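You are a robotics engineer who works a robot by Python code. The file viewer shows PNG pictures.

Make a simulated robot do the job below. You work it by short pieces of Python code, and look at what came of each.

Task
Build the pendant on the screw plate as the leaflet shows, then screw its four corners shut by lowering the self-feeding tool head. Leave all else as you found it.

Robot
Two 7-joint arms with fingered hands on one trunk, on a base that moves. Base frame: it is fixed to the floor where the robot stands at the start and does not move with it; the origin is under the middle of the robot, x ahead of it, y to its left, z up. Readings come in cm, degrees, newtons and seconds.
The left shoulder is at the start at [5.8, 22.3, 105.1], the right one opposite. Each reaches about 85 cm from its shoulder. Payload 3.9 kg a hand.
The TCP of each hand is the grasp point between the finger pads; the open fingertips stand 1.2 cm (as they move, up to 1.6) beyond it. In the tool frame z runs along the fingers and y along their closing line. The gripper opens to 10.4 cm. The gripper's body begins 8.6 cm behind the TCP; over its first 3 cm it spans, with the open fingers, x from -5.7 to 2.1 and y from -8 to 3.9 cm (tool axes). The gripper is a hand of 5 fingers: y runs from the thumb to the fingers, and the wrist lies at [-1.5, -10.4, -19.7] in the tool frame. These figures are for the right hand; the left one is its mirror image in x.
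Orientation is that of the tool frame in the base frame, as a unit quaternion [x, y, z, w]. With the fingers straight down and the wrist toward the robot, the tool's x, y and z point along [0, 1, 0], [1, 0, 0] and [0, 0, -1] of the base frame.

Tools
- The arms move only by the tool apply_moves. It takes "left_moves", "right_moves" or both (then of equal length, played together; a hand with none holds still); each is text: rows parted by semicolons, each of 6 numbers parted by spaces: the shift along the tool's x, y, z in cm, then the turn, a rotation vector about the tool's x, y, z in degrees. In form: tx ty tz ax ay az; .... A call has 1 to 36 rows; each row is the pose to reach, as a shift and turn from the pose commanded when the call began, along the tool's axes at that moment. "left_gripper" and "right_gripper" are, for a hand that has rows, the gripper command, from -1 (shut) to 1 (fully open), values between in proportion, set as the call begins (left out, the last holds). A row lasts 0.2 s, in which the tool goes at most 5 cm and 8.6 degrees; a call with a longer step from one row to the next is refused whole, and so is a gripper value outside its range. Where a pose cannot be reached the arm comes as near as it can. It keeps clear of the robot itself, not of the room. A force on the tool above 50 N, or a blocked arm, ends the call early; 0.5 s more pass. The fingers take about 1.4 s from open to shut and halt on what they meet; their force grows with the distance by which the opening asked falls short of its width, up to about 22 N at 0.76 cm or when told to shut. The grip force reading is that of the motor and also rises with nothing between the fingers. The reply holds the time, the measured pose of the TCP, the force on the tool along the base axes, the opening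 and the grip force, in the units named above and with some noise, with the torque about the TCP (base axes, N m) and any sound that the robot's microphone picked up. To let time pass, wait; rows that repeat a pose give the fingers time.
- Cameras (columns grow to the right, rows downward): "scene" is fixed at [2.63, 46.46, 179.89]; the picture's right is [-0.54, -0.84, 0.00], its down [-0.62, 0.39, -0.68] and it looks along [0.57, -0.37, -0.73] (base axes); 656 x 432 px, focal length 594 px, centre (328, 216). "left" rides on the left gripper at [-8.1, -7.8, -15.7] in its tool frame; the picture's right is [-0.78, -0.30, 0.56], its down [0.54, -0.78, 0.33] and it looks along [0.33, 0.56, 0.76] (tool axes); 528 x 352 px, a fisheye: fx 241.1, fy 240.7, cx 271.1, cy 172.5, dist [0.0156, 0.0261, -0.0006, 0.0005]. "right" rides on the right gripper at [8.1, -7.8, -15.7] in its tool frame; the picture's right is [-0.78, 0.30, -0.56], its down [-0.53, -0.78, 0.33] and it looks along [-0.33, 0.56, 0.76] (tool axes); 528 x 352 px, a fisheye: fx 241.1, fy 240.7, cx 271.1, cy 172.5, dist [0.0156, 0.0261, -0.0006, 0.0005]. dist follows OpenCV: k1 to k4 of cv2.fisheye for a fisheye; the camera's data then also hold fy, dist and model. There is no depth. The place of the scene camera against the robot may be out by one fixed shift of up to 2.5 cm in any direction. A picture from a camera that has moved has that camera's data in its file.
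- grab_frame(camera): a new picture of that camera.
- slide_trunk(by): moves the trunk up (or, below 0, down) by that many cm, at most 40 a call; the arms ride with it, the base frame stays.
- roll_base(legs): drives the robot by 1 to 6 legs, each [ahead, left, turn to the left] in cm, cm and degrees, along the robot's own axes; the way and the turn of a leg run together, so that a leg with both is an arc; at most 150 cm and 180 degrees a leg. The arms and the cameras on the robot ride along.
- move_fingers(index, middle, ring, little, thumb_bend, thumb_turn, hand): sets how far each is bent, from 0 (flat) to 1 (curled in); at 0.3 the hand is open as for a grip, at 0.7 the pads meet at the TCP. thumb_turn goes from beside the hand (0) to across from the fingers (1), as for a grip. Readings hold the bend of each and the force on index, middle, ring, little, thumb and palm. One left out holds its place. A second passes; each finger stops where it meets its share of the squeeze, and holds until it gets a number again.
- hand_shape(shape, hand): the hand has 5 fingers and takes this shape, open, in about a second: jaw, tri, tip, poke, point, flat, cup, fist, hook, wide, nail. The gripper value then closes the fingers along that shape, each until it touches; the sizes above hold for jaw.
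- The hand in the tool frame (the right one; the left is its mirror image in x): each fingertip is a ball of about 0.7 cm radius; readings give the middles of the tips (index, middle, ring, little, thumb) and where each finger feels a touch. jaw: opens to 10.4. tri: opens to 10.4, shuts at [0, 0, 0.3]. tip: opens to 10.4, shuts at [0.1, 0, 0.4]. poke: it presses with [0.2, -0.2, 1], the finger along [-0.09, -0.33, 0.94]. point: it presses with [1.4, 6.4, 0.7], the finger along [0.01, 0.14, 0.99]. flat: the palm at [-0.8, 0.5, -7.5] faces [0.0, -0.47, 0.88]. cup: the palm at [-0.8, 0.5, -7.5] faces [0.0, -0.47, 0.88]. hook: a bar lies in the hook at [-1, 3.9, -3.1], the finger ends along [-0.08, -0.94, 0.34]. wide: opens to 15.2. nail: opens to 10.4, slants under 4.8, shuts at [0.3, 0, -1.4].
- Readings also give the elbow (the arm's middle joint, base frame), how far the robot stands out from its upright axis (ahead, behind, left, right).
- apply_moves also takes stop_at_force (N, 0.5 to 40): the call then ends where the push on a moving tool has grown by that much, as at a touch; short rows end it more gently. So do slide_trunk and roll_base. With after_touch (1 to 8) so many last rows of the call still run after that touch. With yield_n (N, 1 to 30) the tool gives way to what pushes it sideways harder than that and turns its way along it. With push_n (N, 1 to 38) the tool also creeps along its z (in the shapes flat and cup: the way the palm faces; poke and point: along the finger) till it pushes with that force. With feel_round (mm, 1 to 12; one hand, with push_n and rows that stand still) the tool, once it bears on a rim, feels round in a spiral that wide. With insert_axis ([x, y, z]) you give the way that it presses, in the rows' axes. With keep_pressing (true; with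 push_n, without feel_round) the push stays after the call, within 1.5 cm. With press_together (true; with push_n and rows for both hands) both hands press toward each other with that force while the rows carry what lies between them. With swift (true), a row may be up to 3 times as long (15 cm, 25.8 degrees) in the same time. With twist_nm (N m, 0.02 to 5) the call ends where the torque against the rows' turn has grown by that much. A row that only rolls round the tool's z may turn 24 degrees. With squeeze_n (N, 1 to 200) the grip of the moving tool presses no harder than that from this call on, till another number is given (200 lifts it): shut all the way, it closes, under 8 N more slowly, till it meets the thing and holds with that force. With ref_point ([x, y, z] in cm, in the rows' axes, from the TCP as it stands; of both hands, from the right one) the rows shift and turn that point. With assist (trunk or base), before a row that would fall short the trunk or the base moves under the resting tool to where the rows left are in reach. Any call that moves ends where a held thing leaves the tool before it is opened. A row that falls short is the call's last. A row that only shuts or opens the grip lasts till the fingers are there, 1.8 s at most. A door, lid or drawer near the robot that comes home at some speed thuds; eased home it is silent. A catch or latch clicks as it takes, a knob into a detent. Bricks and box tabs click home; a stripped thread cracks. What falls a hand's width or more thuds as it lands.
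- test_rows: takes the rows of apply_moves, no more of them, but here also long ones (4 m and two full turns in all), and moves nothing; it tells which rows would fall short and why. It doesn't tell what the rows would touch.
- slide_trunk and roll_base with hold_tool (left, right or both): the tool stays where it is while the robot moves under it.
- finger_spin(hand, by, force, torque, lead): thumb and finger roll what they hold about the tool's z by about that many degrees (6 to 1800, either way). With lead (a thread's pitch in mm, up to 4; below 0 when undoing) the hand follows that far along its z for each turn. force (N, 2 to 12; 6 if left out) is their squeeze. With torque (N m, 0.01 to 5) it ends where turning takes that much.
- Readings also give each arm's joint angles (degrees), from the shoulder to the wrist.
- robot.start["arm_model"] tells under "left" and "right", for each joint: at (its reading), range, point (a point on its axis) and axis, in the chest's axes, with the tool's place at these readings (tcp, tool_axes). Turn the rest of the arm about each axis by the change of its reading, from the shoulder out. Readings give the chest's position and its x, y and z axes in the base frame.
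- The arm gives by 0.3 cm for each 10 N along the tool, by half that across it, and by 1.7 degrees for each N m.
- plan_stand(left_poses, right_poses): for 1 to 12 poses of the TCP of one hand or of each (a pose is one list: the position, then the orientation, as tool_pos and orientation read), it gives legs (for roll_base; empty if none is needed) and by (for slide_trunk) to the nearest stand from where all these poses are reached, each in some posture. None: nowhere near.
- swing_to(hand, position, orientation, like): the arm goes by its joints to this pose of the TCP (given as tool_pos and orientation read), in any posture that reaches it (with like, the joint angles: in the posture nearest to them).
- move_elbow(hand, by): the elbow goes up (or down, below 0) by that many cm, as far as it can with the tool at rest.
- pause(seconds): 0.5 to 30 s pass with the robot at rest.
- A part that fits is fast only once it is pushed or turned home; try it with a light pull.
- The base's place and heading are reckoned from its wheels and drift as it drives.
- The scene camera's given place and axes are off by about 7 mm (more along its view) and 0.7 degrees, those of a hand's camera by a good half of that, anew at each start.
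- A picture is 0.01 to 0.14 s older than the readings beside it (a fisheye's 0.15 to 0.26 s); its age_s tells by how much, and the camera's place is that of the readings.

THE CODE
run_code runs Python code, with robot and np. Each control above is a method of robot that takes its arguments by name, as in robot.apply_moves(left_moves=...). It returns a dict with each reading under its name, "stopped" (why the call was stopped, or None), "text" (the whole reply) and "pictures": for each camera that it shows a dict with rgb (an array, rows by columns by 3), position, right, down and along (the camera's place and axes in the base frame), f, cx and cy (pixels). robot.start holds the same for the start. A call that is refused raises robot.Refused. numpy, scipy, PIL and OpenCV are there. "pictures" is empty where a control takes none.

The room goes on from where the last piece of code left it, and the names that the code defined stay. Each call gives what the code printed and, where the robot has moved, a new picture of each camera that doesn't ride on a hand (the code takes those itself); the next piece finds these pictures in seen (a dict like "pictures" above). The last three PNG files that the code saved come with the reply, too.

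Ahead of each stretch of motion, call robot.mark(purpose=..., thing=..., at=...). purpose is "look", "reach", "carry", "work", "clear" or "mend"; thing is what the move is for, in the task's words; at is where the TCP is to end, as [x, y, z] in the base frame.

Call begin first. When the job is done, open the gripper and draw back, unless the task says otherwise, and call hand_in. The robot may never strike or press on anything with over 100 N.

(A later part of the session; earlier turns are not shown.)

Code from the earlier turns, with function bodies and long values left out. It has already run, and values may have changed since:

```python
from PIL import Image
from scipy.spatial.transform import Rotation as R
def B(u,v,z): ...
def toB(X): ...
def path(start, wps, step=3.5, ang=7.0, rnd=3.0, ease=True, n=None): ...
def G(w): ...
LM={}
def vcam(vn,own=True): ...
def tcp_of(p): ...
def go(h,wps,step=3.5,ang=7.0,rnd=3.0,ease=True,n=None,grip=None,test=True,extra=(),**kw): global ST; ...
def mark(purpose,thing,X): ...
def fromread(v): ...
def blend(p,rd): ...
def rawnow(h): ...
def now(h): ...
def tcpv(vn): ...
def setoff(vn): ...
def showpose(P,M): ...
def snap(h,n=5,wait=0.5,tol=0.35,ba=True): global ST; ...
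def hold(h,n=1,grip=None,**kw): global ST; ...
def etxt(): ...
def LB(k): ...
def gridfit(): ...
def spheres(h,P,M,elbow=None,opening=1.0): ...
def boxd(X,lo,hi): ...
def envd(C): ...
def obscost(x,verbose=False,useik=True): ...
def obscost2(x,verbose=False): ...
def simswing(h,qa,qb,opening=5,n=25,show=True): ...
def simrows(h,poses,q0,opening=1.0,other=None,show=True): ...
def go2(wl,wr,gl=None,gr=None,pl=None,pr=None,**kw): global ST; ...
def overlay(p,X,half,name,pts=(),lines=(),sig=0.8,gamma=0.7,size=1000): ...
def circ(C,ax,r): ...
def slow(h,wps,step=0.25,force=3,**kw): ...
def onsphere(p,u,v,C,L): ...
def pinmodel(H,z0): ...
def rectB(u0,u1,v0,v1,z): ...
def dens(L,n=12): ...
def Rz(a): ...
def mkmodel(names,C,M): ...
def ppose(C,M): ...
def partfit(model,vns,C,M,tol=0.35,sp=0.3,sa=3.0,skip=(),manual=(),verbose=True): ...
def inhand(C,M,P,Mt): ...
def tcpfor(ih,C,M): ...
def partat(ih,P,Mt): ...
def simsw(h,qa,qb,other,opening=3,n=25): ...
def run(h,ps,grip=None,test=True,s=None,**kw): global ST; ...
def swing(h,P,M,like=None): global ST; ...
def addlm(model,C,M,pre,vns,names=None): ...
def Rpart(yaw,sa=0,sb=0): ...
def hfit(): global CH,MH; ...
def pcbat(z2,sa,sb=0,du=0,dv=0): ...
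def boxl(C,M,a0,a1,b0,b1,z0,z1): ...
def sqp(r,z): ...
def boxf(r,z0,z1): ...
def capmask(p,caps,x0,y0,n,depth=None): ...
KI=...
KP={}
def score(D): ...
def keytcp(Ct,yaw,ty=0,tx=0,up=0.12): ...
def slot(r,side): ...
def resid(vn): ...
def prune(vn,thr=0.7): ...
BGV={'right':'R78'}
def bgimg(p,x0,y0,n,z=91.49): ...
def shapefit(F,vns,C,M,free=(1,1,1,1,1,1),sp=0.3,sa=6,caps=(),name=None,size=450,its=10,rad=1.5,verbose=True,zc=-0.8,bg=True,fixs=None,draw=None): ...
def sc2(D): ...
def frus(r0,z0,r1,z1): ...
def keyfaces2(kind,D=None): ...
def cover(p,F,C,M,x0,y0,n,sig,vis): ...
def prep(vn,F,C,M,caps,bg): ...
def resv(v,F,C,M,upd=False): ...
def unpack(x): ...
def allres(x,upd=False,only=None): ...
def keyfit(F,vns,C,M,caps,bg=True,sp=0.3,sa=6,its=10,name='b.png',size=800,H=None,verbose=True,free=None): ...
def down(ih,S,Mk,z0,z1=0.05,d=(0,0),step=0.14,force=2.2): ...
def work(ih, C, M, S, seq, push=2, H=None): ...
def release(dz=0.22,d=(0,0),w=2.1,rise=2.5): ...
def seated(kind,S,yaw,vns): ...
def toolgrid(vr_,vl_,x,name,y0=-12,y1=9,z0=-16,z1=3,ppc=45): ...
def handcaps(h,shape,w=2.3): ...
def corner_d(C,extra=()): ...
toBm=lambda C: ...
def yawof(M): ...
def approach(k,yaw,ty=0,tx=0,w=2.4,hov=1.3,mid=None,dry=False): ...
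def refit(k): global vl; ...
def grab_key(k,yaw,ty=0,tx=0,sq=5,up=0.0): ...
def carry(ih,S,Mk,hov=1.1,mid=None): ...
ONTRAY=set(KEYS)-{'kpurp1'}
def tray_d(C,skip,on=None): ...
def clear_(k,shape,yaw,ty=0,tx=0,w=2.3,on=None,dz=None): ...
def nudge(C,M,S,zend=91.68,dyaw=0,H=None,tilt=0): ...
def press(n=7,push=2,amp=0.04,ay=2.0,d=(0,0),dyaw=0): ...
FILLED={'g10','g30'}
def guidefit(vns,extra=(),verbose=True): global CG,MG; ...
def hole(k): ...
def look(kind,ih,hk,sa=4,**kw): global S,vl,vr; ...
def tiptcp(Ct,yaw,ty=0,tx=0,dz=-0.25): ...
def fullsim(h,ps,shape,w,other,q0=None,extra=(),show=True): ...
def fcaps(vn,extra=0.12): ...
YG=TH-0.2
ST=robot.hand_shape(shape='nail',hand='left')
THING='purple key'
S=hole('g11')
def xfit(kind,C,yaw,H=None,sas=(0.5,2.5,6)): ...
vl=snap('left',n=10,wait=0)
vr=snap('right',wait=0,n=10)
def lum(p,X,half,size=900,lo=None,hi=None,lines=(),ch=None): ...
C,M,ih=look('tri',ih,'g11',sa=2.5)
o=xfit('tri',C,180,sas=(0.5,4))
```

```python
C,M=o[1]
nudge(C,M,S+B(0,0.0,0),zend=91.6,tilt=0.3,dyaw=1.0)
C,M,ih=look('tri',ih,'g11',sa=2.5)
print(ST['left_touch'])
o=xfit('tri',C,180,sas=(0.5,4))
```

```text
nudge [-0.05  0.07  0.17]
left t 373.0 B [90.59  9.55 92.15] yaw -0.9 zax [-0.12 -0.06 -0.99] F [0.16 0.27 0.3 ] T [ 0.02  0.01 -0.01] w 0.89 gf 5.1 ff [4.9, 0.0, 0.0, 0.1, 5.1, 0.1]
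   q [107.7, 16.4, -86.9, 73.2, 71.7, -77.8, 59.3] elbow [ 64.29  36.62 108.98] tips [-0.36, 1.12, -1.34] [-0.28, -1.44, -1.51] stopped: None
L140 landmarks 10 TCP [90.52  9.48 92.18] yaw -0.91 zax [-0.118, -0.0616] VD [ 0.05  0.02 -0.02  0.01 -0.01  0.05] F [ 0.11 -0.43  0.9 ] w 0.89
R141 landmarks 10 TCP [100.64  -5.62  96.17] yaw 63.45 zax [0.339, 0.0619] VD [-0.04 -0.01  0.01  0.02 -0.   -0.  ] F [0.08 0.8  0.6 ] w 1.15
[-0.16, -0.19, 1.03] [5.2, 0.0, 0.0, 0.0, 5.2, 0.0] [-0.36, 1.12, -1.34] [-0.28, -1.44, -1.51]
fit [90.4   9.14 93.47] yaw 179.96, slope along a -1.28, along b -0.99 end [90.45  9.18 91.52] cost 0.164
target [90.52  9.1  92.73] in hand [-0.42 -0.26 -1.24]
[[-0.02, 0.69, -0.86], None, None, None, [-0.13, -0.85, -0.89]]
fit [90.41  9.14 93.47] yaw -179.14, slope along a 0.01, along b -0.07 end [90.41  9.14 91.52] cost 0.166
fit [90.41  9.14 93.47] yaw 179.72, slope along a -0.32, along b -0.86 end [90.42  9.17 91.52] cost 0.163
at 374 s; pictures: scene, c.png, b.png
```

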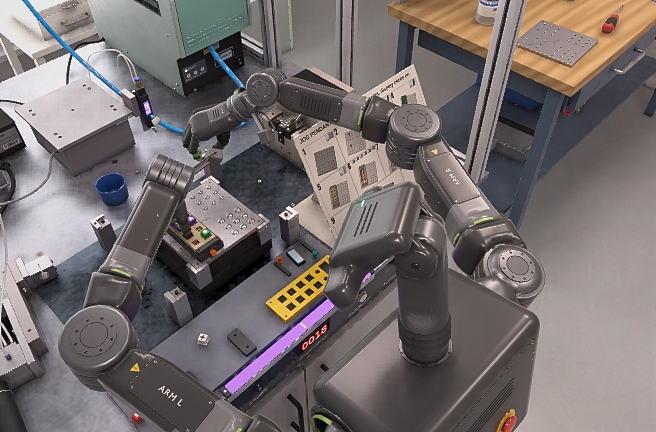

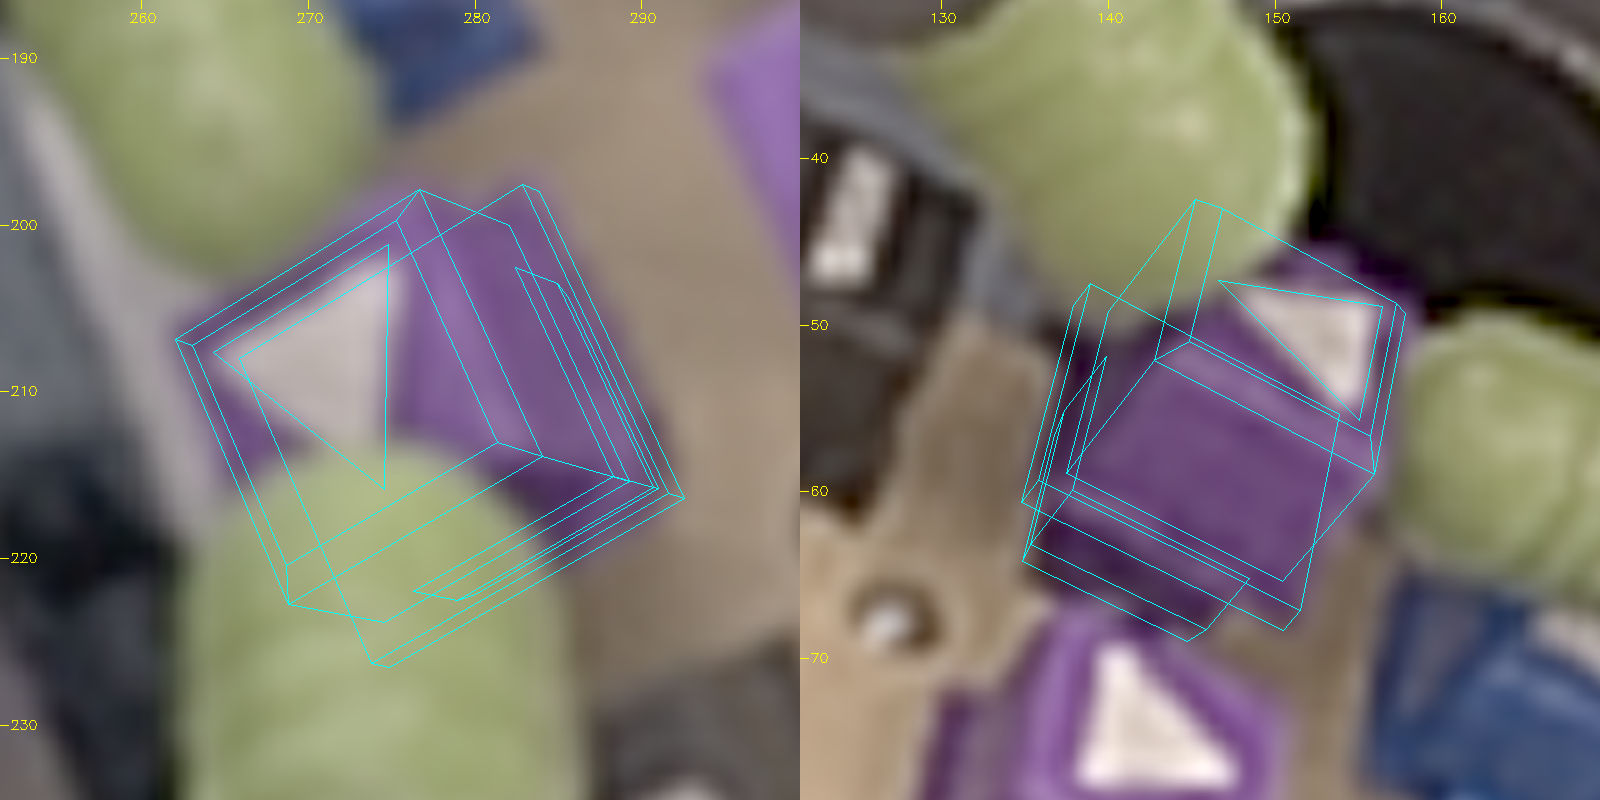

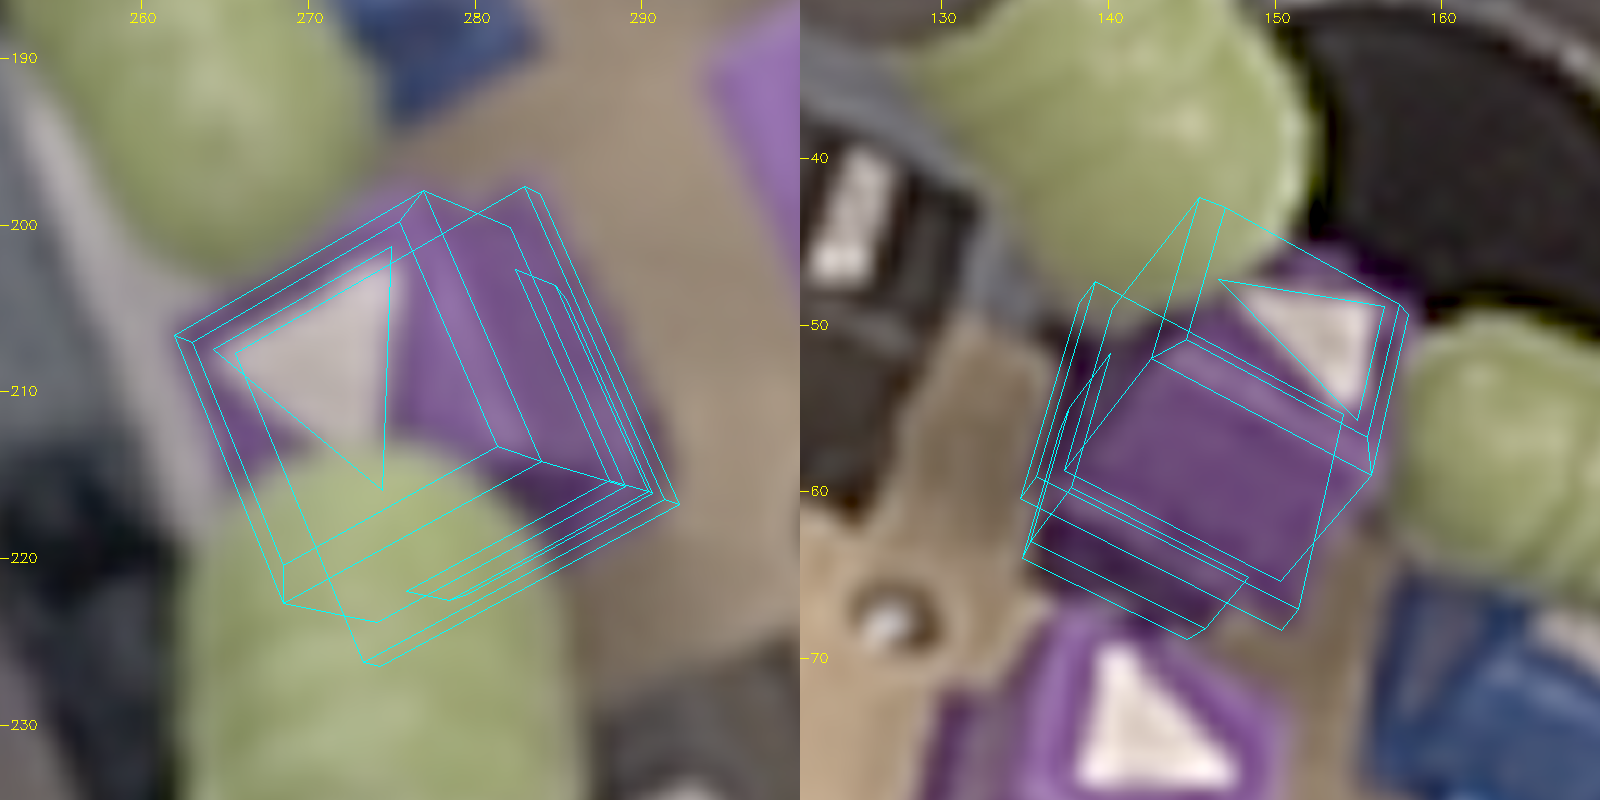

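```python
C,M=o[1]
nudge(C,M,S,zend=91.64)
z=press(n=8,push=3,amp=0.03,ay=1.5)
C,M,ih=look('tri',ih,'g11',sa=2.5)
print(ST['left_touch'])
o=xfit('tri',C,180,sas=(0.5,4))
```

```text
nudge [ 0.1  -0.08  0.12]
left t 374.2 B [90.59  9.34 92.46] yaw -0.9 zax [-0.12 -0.06 -0.99] F [-0.16  0.65  0.1 ] T [0.   0.   0.02] w 0.89 gf 5.4 ff [4.6, 0.0, 0.0, 0.1, 4.8, 0.1]
   q [107.8, 16.0, -86.8, 72.7, 71.8, -78.0, 59.2] elbow [ 64.64  36.7  109.35] tips [-0.36, 1.12, -1.34] [-0.28, -1.44, -1.51] stopped: None
left t 376.4 B [90.65  9.4  92.07] yaw -0.4 zax [-0.12 -0.06 -0.99] F [ 0.2  -0.46  3.7 ] T [ 0.01 -0.09  0.  ] w 0.9 gf 5.0 ff [8.4, 0.1, 0.1, 0.0, 5.5, 0.0]
   q [107.5, 15.9, -86.7, 72.7, 71.2, -78.1, 59.3] elbow [ 64.44  36.52 108.77] tips [-0.36, 1.12, -1.34] [-0.28, -1.44, -1.51] stopped: None
sank 0.34
L142 landmarks 9 TCP [90.63  9.37 92.13] yaw -0.55 zax [-0.1152, -0.0583] VD [ 0.01  0.05 -0.01 -0.02 -0.   -0.  ] F [-0.17  1.06  4.  ] w 0.9
R143 landmarks 10 TCP [100.62  -5.57  96.17] yaw 63.51 zax [0.3391, 0.0622] VD [-0.05 -0.02  0.02 -0.01  0.    0.02] F [ 0.56 -0.23  0.5 ] w 1.15
[0.26, 0.41, 3.52] [10.2, 0.0, 0.0, 0.1, 6.1, 0.0] [-0.36, 1.12, -1.34] [-0.37, -1.46, -1.51]
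fit [90.46  8.99 93.44] yaw 179.39, slope along a -3.97, along b -0.90 end [90.6   9.01 91.49] cost 0.167
target [90.52  9.08 92.73] in hand [-0.46 -0.31 -1.25]
[[-0.11, 1.02, -0.76], None, None, None, [-0.05, -0.88, -0.94]]
fit [90.48  9.01 93.41] yaw -179.51, slope along a -0.12, along b -0.06 end [90.49  9.01 91.46] cost 0.170
fit [90.47  9.   93.42] yaw 179.17, slope along a -3.71, along b 0.41 end [90.59  8.98 91.48] cost 0.170
at 377 s; pictures: scene, c.png, b.png
```

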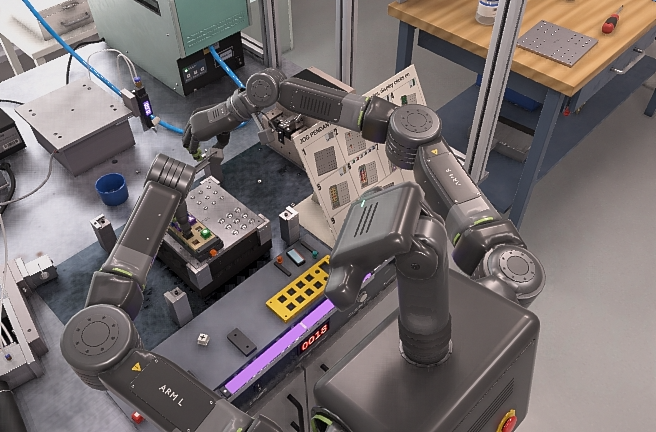

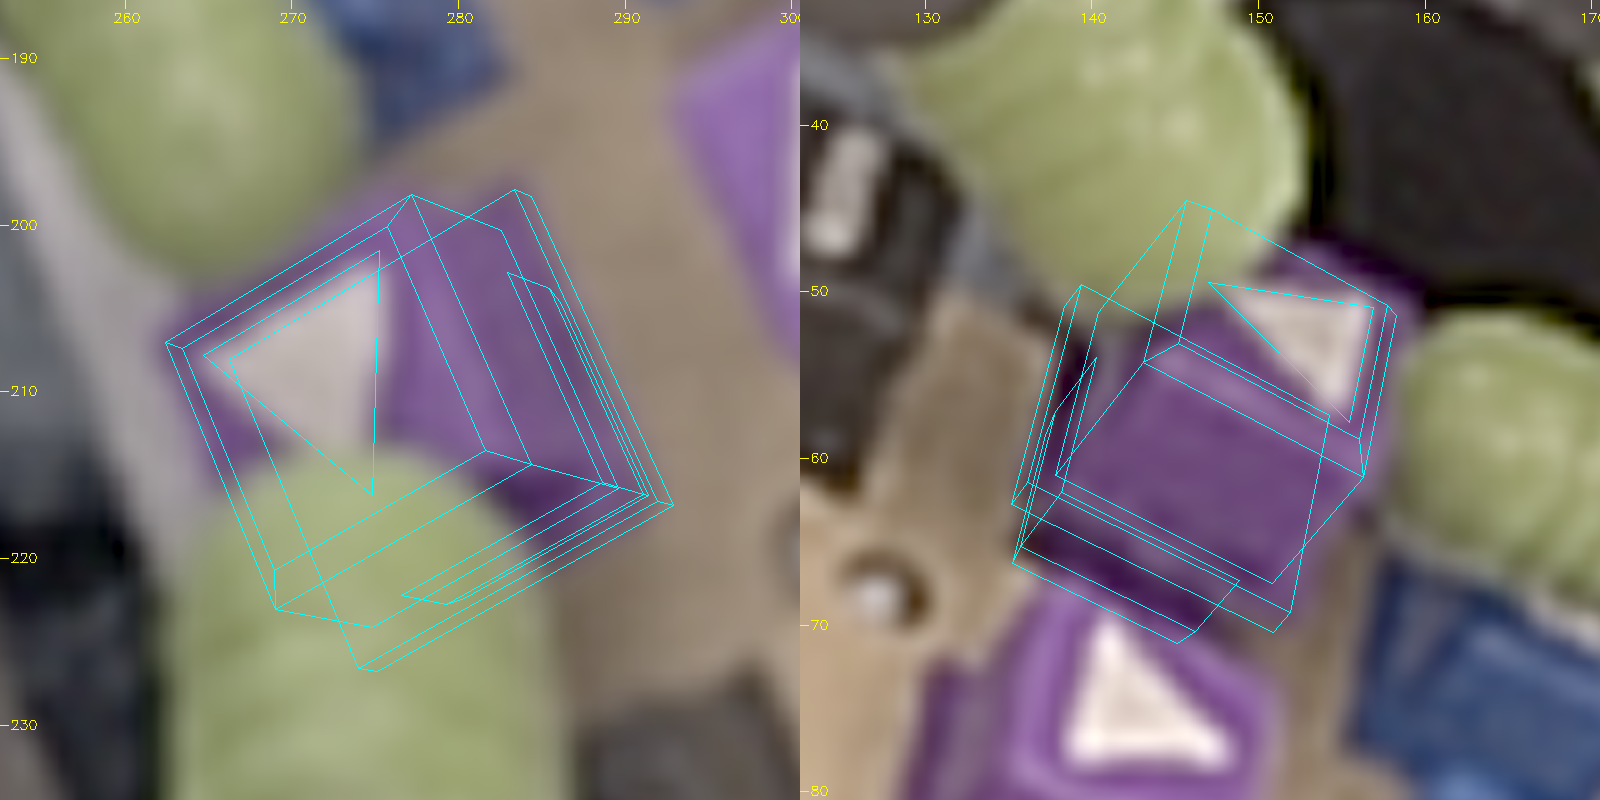

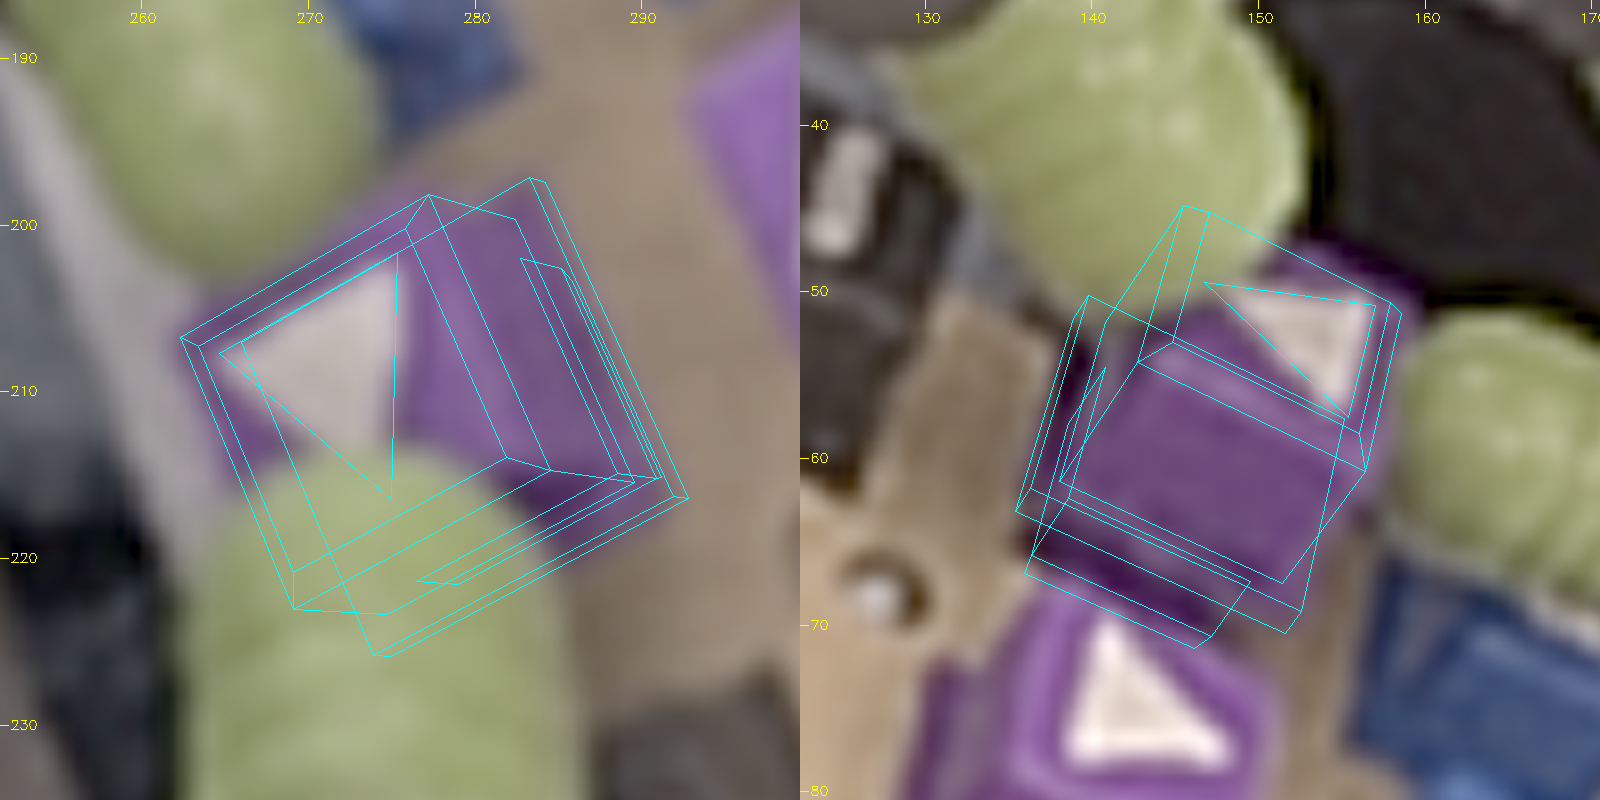

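```python
s=now('left'); P,Mt=s; E=B(90.55,9.0,91.47); ps=[]
for i,(ang,dv) in enumerate([(1.5,0.03),(3,0.07),(4.5,0.10),(5,0.04),(5,0.07),(5,0.07),(5,0.07)]):
    Rr=R.from_rotvec(np.radians(-ang)*B(0,1,0)).as_matrix()
    ps.append((E+Rr@(P-E)+B(0,dv,0),Rr@Mt))
print(toB(ps[-1][1][:,2]),toB(ps[-1][0]))
run('left',ps,s=s,push_n=2,test=False,insert_axis=[float(a) for a in Mt.T@[0,0,-1]])
C,M,ih=look('tri',ih,'g11',sa=2.5)
print(ST['left_touch'])
```

```text
[-0.03 -0.06 -1.  ] [90.57  9.44 92.13]
left t 378.4 B [90.5   9.44 91.92] yaw -0.6 zax [-0.03 -0.06 -1.  ] F [0.3  0.86 1.8 ] T [ 0.01 -0.04  0.01] w 0.88 gf 5.2 ff [7.1, 0.0, 0.1, 0.0, 5.3, 0.0]
   q [107.2, 18.1, -87.6, 78.5, 66.3, -76.1, 63.9] elbow [ 64.49  37.69 108.78] tips [-0.36, 1.12, -1.34] [-0.3, -1.37, -1.4] stopped: None
L144 landmarks 10 TCP [90.56  9.45 91.97] yaw -0.62 zax [-0.0332, -0.0605] VD [-0.05 -0.03  0.   -0.03  0.   -0.01] F [-0.67 -0.26  2.9 ] w 0.88
R145 landmarks 10 TCP [100.62  -5.61  96.18] yaw 63.46 zax [0.3391, 0.0619] VD [-0.04 -0.01  0.01  0.02 -0.    0.01] F [ 0.8  -0.08 -0.2 ] w 1.15
[-0.14, -0.4, 2.62] [8.2, 0.0, 0.0, 0.0, 5.8, 0.0] [-0.36, 1.12, -1.34] [-0.3, -1.37, -1.4]
fit [90.29  9.11 93.26] yaw 177.01, slope along a -9.25, along b 1.08 end [90.6   9.06 91.34] cost 0.179
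target [90.53  9.09 92.73] in hand [-0.42 -0.31 -1.26]
[[-0.11, 0.98, -0.85], None, None, None, [-0.09, -0.82, -0.92]]
at 379 s; pictures: scene, b.png
```

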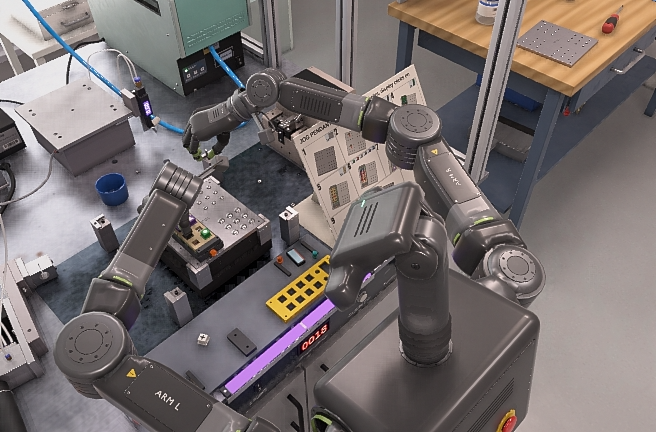

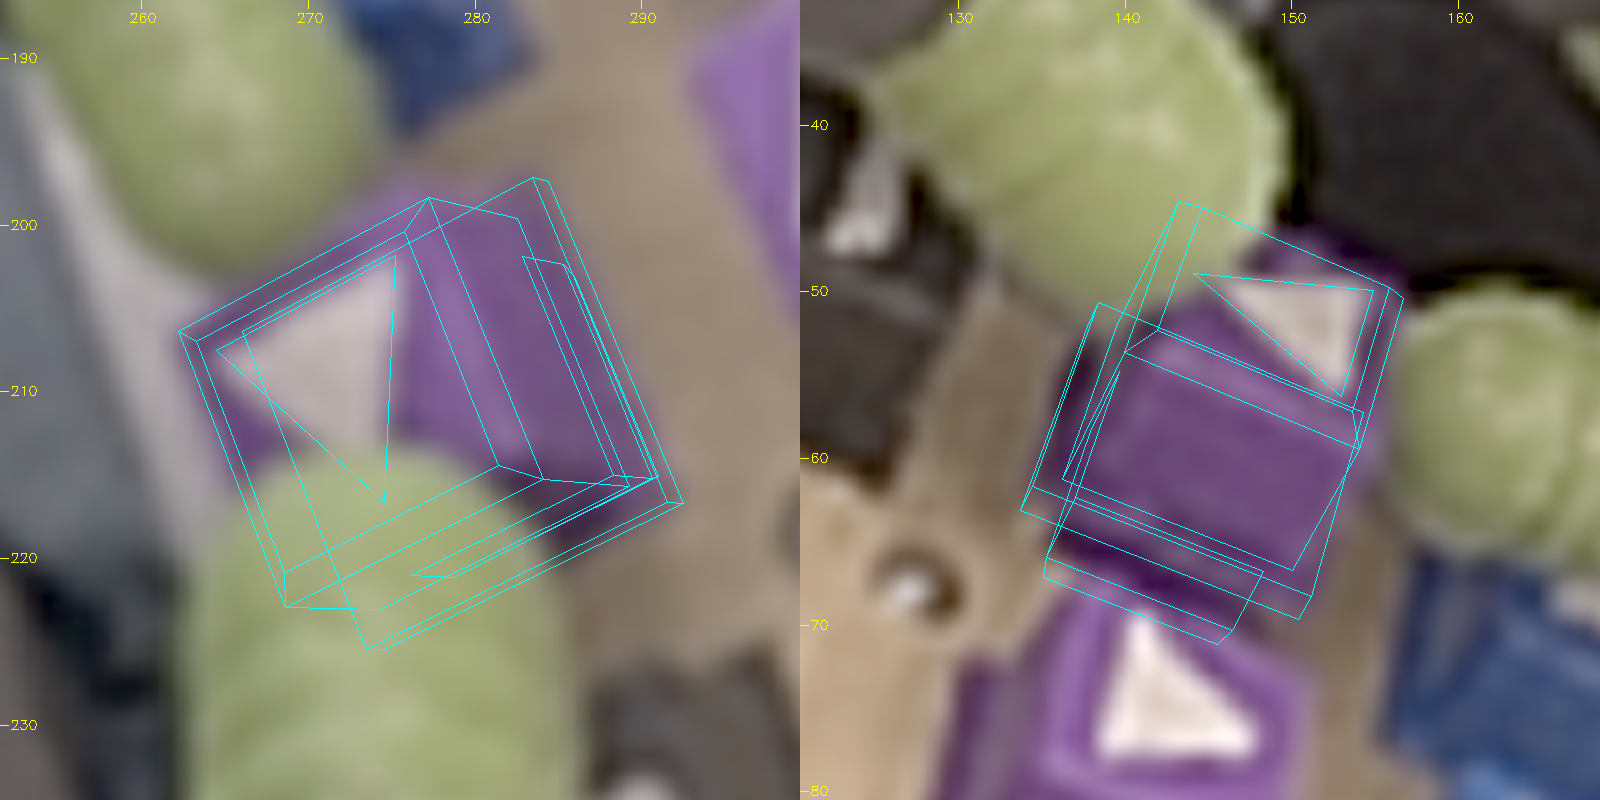

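```python
s=now('left'); P,Mt=s
run('left',[(P+B(0.06,0,0),Mt),(P+B(0.12,0,0),Mt)],s=s,test=False)
s=(P+B(0.12,0,0),Mt); P1=s[0]
mark('clear',THING,P1+[0,0,2.2])
run('left',[s,(P1+[0,0,0.05],Mt),(P1+[0,0,0.1],Mt),(P1+[0,0,0.4],Mt),(P1+[0,0,1.2],Mt),(P1+[0,0,2.2],Mt)],s=s,grip=G(2.1),squeeze_n=200)
vr=snap('right',n=4); vl=snap('left',wait=0,n=4)
seated('tri',S,180,[vl,vr])
im=[overlay(vcam(v),B(91,7.7,92),70,None,size=950,gamma=0.6) for v in (vl,vr)]
Image.fromarray(np.hstack(im)).save('c.png')
```

```text
left t 379.6 B [90.56  9.48 92.  ] yaw -0.6 zax [-0.03 -0.06 -1.  ] F [-0.92  0.    3.2 ] T [-0.02 -0.05 -0.02] w 0.88 gf 5.4 ff [8.9, 0.0, 0.0, 0.1, 6.5, 0.1]
   q [107.1, 18.0, -87.6, 78.2, 66.3, -76.0, 63.8] elbow [ 64.39  37.76 108.53] tips [-0.36, 1.12, -1.34] [-0.3, -1.45, -1.51] stopped: None
left t 382.2 B [90.67  9.45 93.96] yaw -0.6 zax [-0.03 -0.06 -1.  ] F [ 0.66 -0.25 -1.  ] T [-0.03 -0.    0.04] w 2.15 gf 0.1 ff [0.0, 0.0, 0.0, 0.1, 0.0, 0.0]
   q [108.7, 17.6, -86.2, 77.2, 67.6, -77.7, 62.4] elbow [ 64.09  37.36 109.58] tips [-0.21, 1.82, -1.3] [-0.15, -1.79, -1.42] stopped: None
R146 landmarks 9 TCP [100.64  -5.61  96.18] yaw 63.49 zax [0.3388, 0.0622] VD [-0.03  0.    0.01  0.    0.01  0.01] F [-0.22 -0.05 -0.1 ] w 1.15
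L147 landmarks 10 TCP [90.66  9.44 94.05] yaw -0.65 zax [-0.0321, -0.0613] VD [ 0.03 -0.06  0.01 -0.03 -0.01  0.01] F [-0.12 -1.    0.2 ] w 2.14
fit [90.45  9.04 92.77] yaw -178.91, slope along a -2.77, along b -4.43 end [90.54  9.19 90.83] cost 0.214
at 383 s; pictures: scene, b.png, c.png
```

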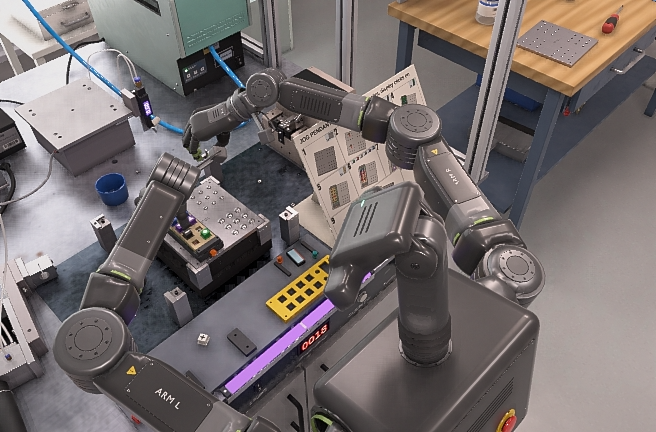

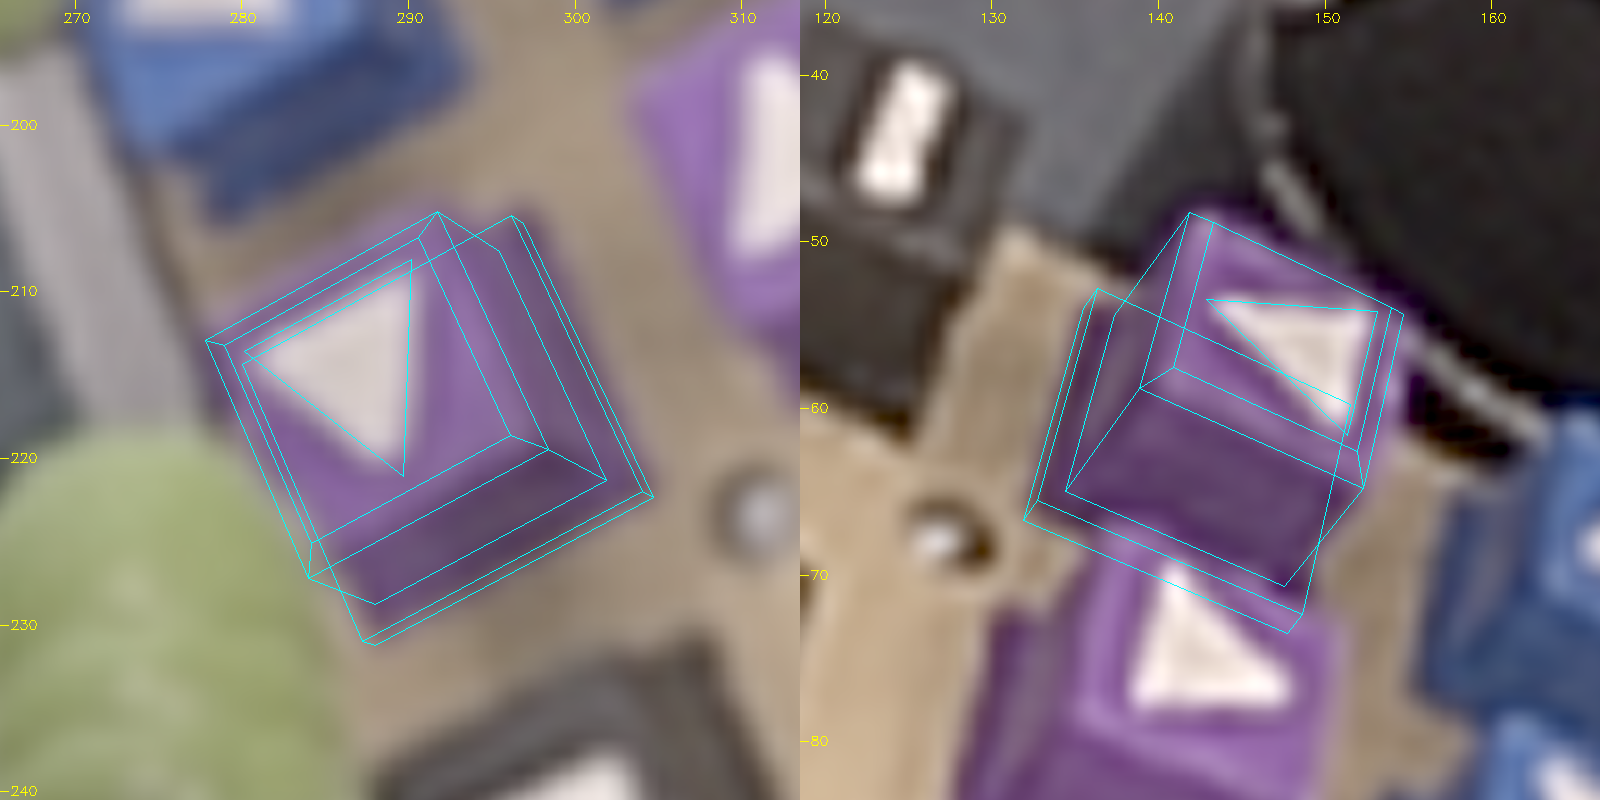

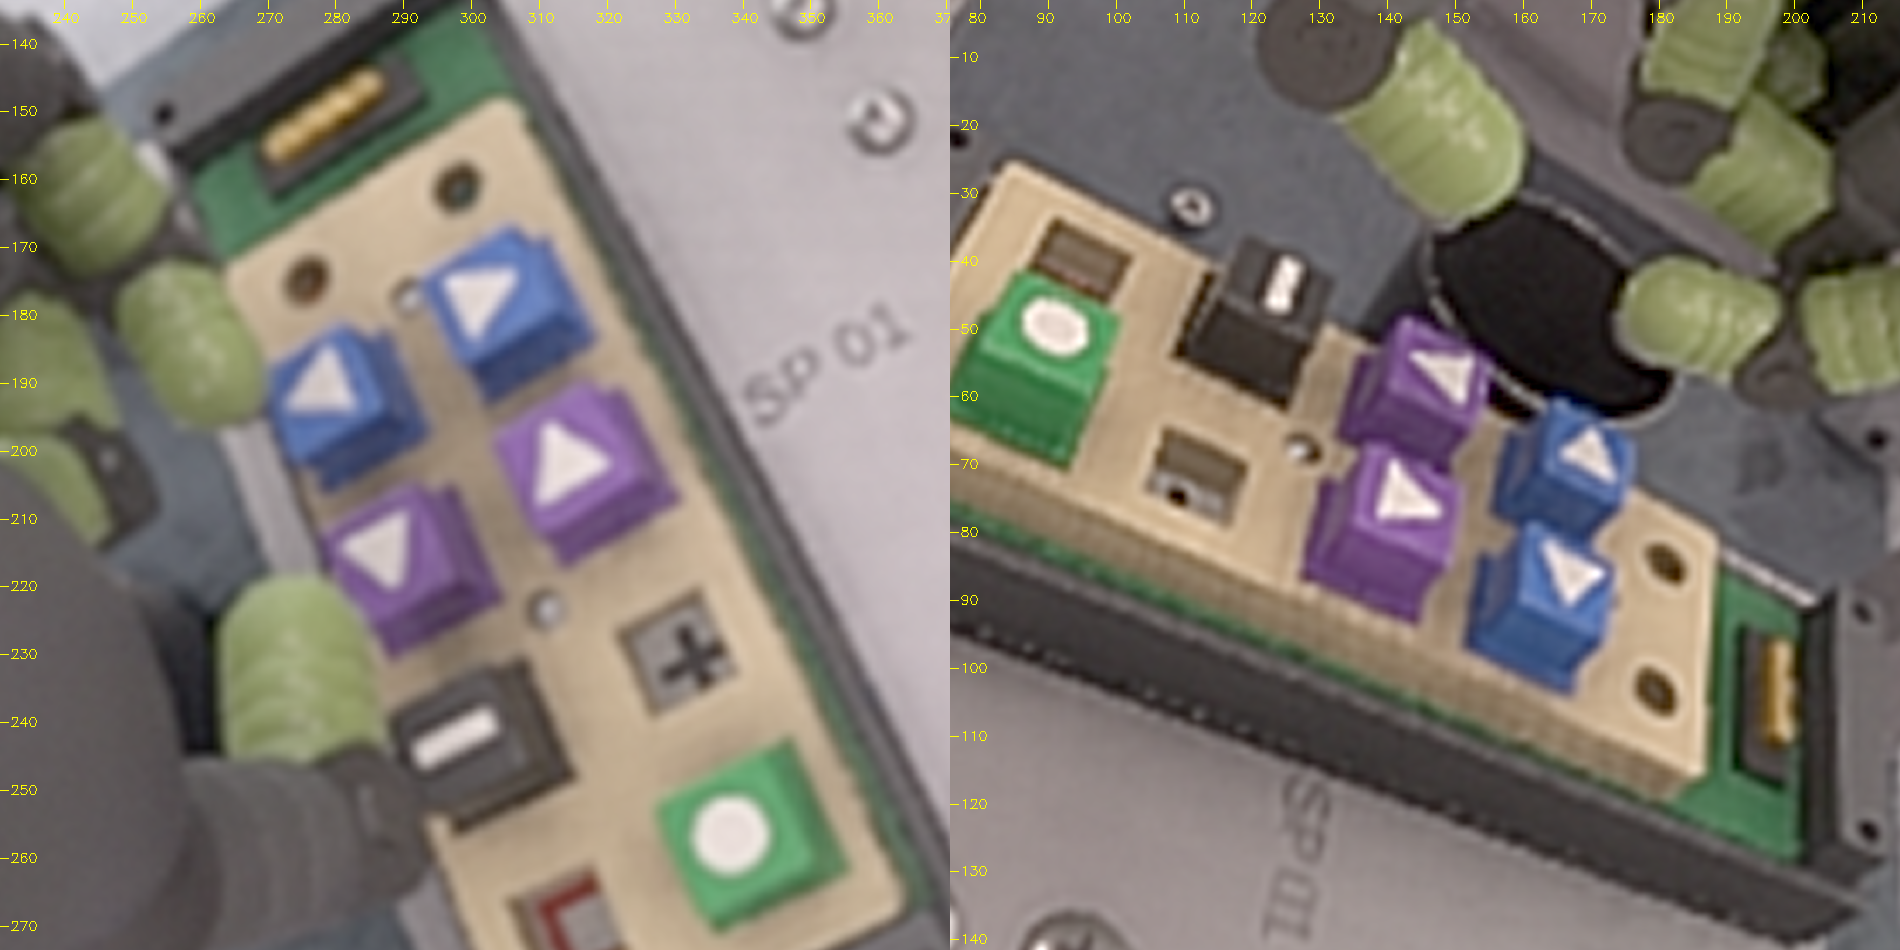

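```python
FILLED.add('g11'); BGV['right']=vr
for y in (-59.8,30.2): print(y,clear_('kwhite','nail',y,0,-3.8,w=2.4,dz=0.05))
approach('kwhite',-59.8,0,-3.8,dry=True)
for y in (-82.2,7.8): print(y,clear_('kred','nail',y,0,-5,w=2.4,dz=0.0))
approach('kred',-82.2,0,-5,dry=True)
print(KI['kwhite'],ppose(*KP['kwhite']),ppose(*KP['kred']))
```

```text
-59.8 {'post': 0.36}
30.2 {}
[89.7 10.  94.1] [108  20 -86  81  68 -76  60] 0.0 elbow [ 64.  39. 109.]
[87.6 11.1 94.2] [108  26 -85  88  70 -74  55] 0.01 elbow [ 63.  42. 109.]
[85.5 12.2 94.3] [107  31 -84  94  72 -72  49] 0.01 elbow [ 62.  44. 109.]
[83.4 13.4 94.4] [106  35 -82  99  75 -69  42] 0.01 elbow [ 61.  47. 108.]
[81.1 14.6 93.9] [105  40 -81 104  78 -67  34] 0.01 elbow [ 59.  49. 107.]
[78.6 15.9 92.8] [103  45 -80 110  81 -63  26] 0.01 elbow [ 57.  51. 106.]
[76.  17.3 91.2] [100  51 -80 114  84 -60  17] 0.01 elbow [ 55.  53. 105.]
[73.7 18.5 89.4] [ 98  55 -80 118  87 -58   9] 0.01 elbow [ 53.  55. 104.]
[72.6 19.1 86.7] [ 94  57 -81 120  87 -54   4] 0.0 elbow [ 52.  56. 103.]
[72.4 19.2 84. ] [ 91  58 -83 120  84 -51   3] 0.0 elbow [ 52.  56. 102.]
[72.4 19.2 82.9] [ 90  58 -83 120  82 -50   3] 0.0 elbow [ 52.  56. 102.]
[72.4 19.2 82.9] [ 90  58 -83 120  82 -50   3] 0.0 elbow [ 52.  56. 102.]
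env -2.9 (sphere 0, row 10) other 7.8 ikerr 0.01
every row is in reach
-82.2 {'strip': 0.59}
7.8 {}
[89.8 10.5 94.1] [108  21 -86  81  68 -76  60] 0.0 elbow [ 64.  39. 109.]
[86.1 15.  94.2] [107  34 -83  94  74 -71  45] 0.01 elbow [ 61.  46. 108.]
[82.3 19.5 94.4] [104  46 -80 102  83 -66  26] 0.01 elbow [ 57.  51. 107.]
[78.3 24.3 93.9] [101  57 -76 107  96 -64   2] 0.01 elbow [ 52.  56. 106.]
[73.7 29.8 91.7] [ 95  69 -73 109 110 -65 -25] 0.01 elbow [ 47.  59. 104.]
[69.3 35.  89.2] [ 89  78 -72 109 122 -70 -51] 0.0 elbow [ 42.  61. 104.]
[68.2 36.3 84. ] [ 84  80 -75 108 123 -66 -61] 0.0 elbow [ 41.  61. 103.]
[68.2 36.3 82.9] [ 82  80 -76 108 123 -65 -63] 0.0 elbow [ 41.  61. 103.]
env -2.9 (sphere 0, row 13) other 8.2 ikerr 0.01
every row is in reach
('plus', 29, ['L70', 'L53']) [72.17 19.15 83.05] yaw 30.25, slope along a 0.00, along b 0.00 [67.96 36.39 83.05] yaw 7.77, slope along a 0.00, along b 0.00
at 383 s; pictures: scene
```

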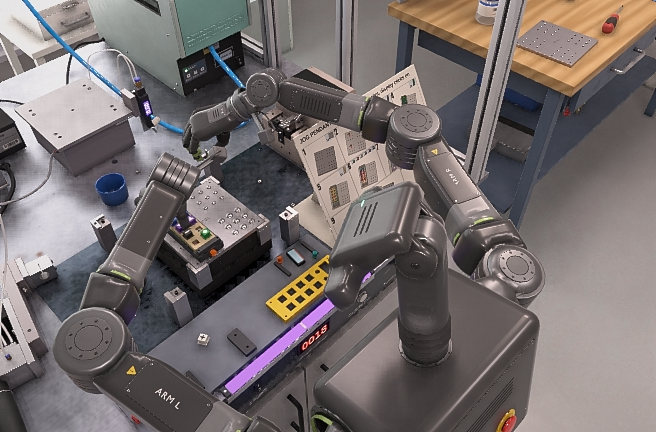

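```python
approach('kwhite',30.2,0,-3.8,dry=True)
def pathclear(h,ps,shape,w,boxes):
    Ch_,Rh,gp=handcaps(h,shape,w); out={}
    for n,b in boxes.items():
        d=[(boxd(toBm(P+Ch_@M.T),*b)-Rh).min() for P,M in ps]; out[n]=(round(float(min(d)),2),int(np.argmin(d)))
    return out
BX={'postL':((78.6,16.2,0),(82,19.8,89)),'postR':((78.6,-12.1,0),(81.6,-8.8,89)),'fixt':((80.5,-6.4,0),(101.5,13,89.3)),'pend':((82.5,4.7,0),(100,10.7,92.8))}
for yaw in (30.2,):
    Pa,Ma=keytcp(KP['kwhite'][0],yaw,0,-3.8,up=0.0); s=now('left'); P,M=s; m=(P+Pa)/2; m[2]=94.5
    Mmid=(R.from_matrix(M)*R.from_rotvec(0.55*R.from_matrix(M.T@Ma).as_rotvec())).as_matrix()
    ps=path(s,[(m,Mmid),(Pa+[0,0,7.5],Ma),(Pa+[0,0,1.3],Ma)],step=4,ang=8,rnd=4)
    print(pathclear('left',ps,'nail',2.4,BX))
```

```text
[89.1 10.3 94.1] [109  20 -87  82  66 -80  68] 0.0 elbow [ 64.  38. 110.]
[85.8 12.1 94.3] [111  23 -88  93  65 -86  79] 0.0 elbow [ 63.  40. 111.]
[82.4 13.9 94.2] [112  26 -88 102  64 -93  89] 0.0 elbow [ 62.  42. 111.]
[79.3 15.6 93.2] [112  29 -89 110  64 -98  98] 0.0 elbow [ 62.  43. 111.]
[76.3 17.2 91.5] [ 111   31  -90  117   63 -103  106] 0.0 elbow [ 62.  44. 110.]
[73.6 18.6 89.6] [ 110   32  -92  123   62 -107  114] 0.0 elbow [ 61.  45. 109.]
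[72.3 19.3 86.8] [ 107   32  -95  126   59 -108  120] 0.0 elbow [ 62.  45. 108.]
[72.1 19.4 84.1] [ 104   32  -98  127   55 -107  122] 0.0 elbow [ 62.  45. 106.]
[72.1 19.4 82.9] [ 103   32  -99  126   54 -106  122] 0.0 elbow [ 62.  45. 106.]
[72.1 19.4 82.9] [ 103   32  -99  126   54 -106  122] 0.0 elbow [ 62.  45. 106.]
env -2.9 (sphere 0, row 8) other 7.0 ikerr 0.00
every row is in reach
{'postL': (1.69, 7), 'postR': (18.74, 8), 'fixt': (5.41, 3), 'pend': (1.95, 0)}
at 383 s; pictures: scene
```

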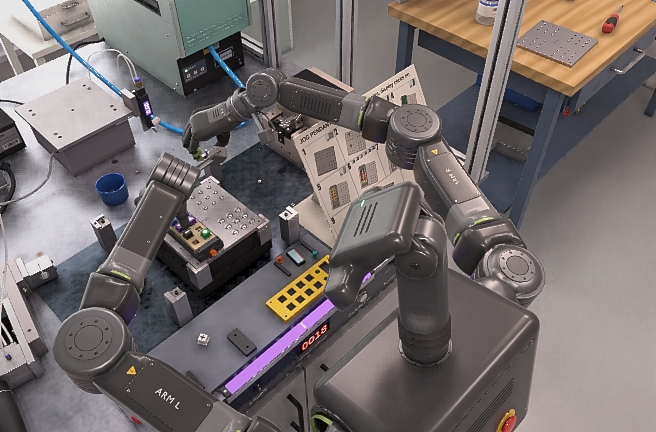

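```python
THING='white key'
approach('kwhite',30.2,0,-3.8)
refit('kwhite')
```

```text
env -2.9 (sphere 0, row 8) other 7.0 ikerr 0.00
left t 384.9 B [72.19 19.63 82.78] yaw 30.4 zax [ 0.06  0.04 -1.  ] F [-0.87 -0.21  0.1 ] T [-0.   -0.01  0.03] w 2.35 gf 0.1 ff [0.0, 0.1, 0.0, 0.0, 0.0, 0.1]
   q [109.3, 30.6, -105.5, 126.6, 57.0, -101.3, 126.2] elbow [ 61.82  44.3  108.89] tips [-0.17, 1.99, -1.28] [-0.18, -2.03, -1.46] stopped: None
L148 landmarks 4 TCP [72.19 19.55 82.79] yaw 30.16 zax [0.0597, 0.0342] VD [ 0.02  0.06 -0.04  0.01 -0.01 -0.01] F [-0.11  0.43  0.3 ] w 2.35
fit [72.23 19.16 83.06] yaw 29.56, slope along a 0.35, along b -0.16 end [72.24 19.17 81.11] cost 0.262
at 385 s; pictures: scene, c.png
```

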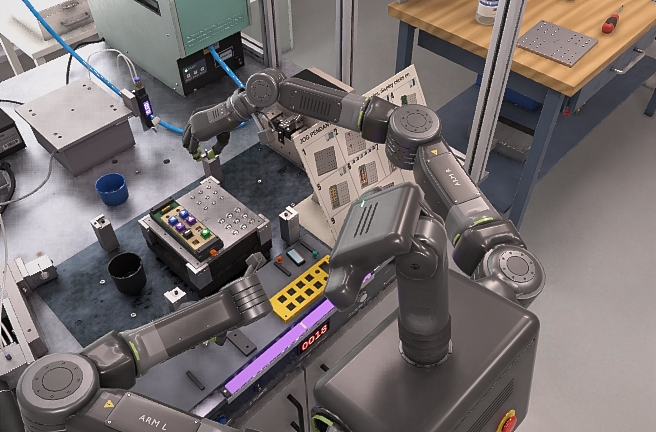

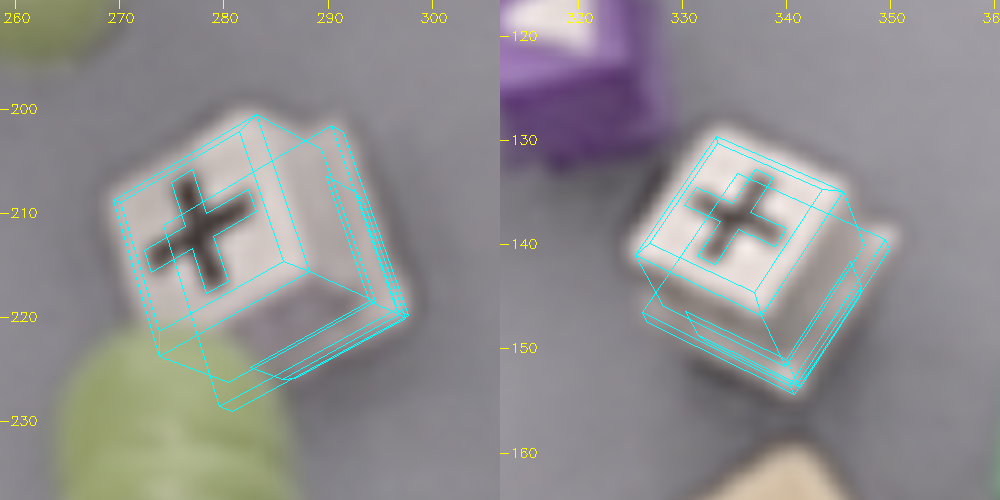

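```python
def carry(ih,S,Mk,hov=1.1,mid=None,h='left',lift=8.5,shape='nail',dry=False):
    Pt,Mt=tcpfor(ih,S+[0,0,hov],Mk); s=now(h); P,M=s
    m=(P+Pt)/2 if mid is None else mid.copy()
    if mid is None: m[2]=95
    Mmid=(R.from_matrix(M)*R.from_rotvec(0.5*R.from_matrix(M.T@Mt).as_rotvec())).as_matrix()
    ps=path(s,[(P+[0,0,lift],M),(m,Mmid),(Pt+[0,0,2.4],Mt),(Pt+[0,0,0.6],Mt)],step=3.8,ang=7.5,rnd=3.5)+[(Pt+[0,0,0.25],Mt),(Pt,Mt)]
    pc=pathclear(h,ps[:-3],shape,1.0,BX); print(pc)
    if dry: return ps
    assert min(v[0] for v in pc.values())>0.8
    mark('carry',THING,Pt-[0,0,hov]); run(h,ps,s=s)
ih=grab_key('kwhite',29.8,0,-3.8,up=0.03)
print(ih[0])
LM['Gg20']['gone']=True
S=hole('g20'); carry(ih,S,Rz(YG),hov=1.1)
ONTRAY.discard('kwhite')
C,M,ih=look('plus',ih,'g20',sa=2.5)
o=xfit('plus',C,0,sas=(0.5,4))
```

```text
left t 386.5 B [72.18 19.32 81.76] yaw 29.6 zax [ 0.06  0.04 -1.  ] F [-0.05  0.22  0.2 ] T [-0.   -0.05  0.03] w 2.35 gf 0.0 ff [0.0, 0.0, 0.1, 0.1, 0.0, 0.1]
   q [108.0, 30.1, -106.4, 126.3, 55.3, -100.7, 126.4] elbow [ 61.77  44.18 108.27] tips [-0.17, 1.99, -1.28] [-0.18, -2.03, -1.46] stopped: None
["left joints allow a turn about the tool's z of: [280.0, -50.0]"]
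left t 387.7 B [72.21 19.33 81.77] yaw 29.6 zax [ 0.06  0.04 -1.  ] F [ 0.98 -0.22  0.1 ] T [0.   0.   0.01] w 1.08 gf 5.0 ff [3.4, 0.1, 0.1, 0.0, 3.4, 0.0]
   q [108.0, 30.1, -106.4, 126.3, 55.3, -100.7, 126.4] elbow [ 61.77  44.18 108.27] tips [-0.26, 1.21, -1.32] [-0.29, -1.44, -1.64] stopped: None
[-0.26, 1.21, -1.32] [-0.29, -1.44, -1.64] [[-0.14, 0.59, -1.11], None, None, None, [-0.12, -0.89, -1.13]]
[-0.17 -0.11 -1.29]
{'postL': (1.88, 0), 'postR': (16.29, 8), 'fixt': (5.36, 8), 'pend': (1.86, 8)}
left t 390.6 B [88.39  6.85 92.43] yaw 0.1 zax [ 0.06 -0.   -1.  ] F [ 0.9 -0.1 -0.2] T [0.04 0.04 0.02] w 0.97 gf 5.4 ff [4.7, 0.0, 0.0, 0.0, 4.8, 0.0]
   q [113.2, 15.1, -96.4, 85.2, 64.2, -75.4, 75.3] elbow [ 64.14  35.98 112.17] tips [-0.28, 1.15, -1.32] [-0.24, -1.33, -1.41] stopped: None
L149 landmarks 7 TCP [88.34  6.73 92.48] yaw -0.02 zax [0.0606, -0.002] VD [ 0.02 -0.01 -0.08  0.01 -0.02  0.01] F [-0.13 -0.59  0.3 ] w 0.97
R150 landmarks 7 TCP [100.65  -5.63  96.16] yaw 63.46 zax [0.3382, 0.0626] VD [-0.08  0.01  0.03  0.03  0.01  0.01] F [-0.66  0.25  0.5 ] w 1.15
[-0.08, 0.03, -0.17] [4.6, 0.0, 0.0, 0.0, 4.7, 0.0] [-0.28, 1.15, -1.32] [-0.24, -1.33, -1.41]
fit [88.11  6.52 93.82] yaw -3.07, slope along a 7.15, along b 3.23 end [88.36  6.61 91.89] cost 0.245
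target [88.    6.47 92.73] in hand [-0.21 -0.14 -1.35]
fit [88.13  6.53 93.82] yaw -0.08, slope along a 0.25, along b 0.31 end [88.13  6.54 91.87] cost 0.271
fit [88.12  6.52 93.82] yaw -2.57, slope along a 6.53, along b 3.17 end [88.34  6.61 91.89] cost 0.241
at 391 s; pictures: scene, c.png, b.png
```

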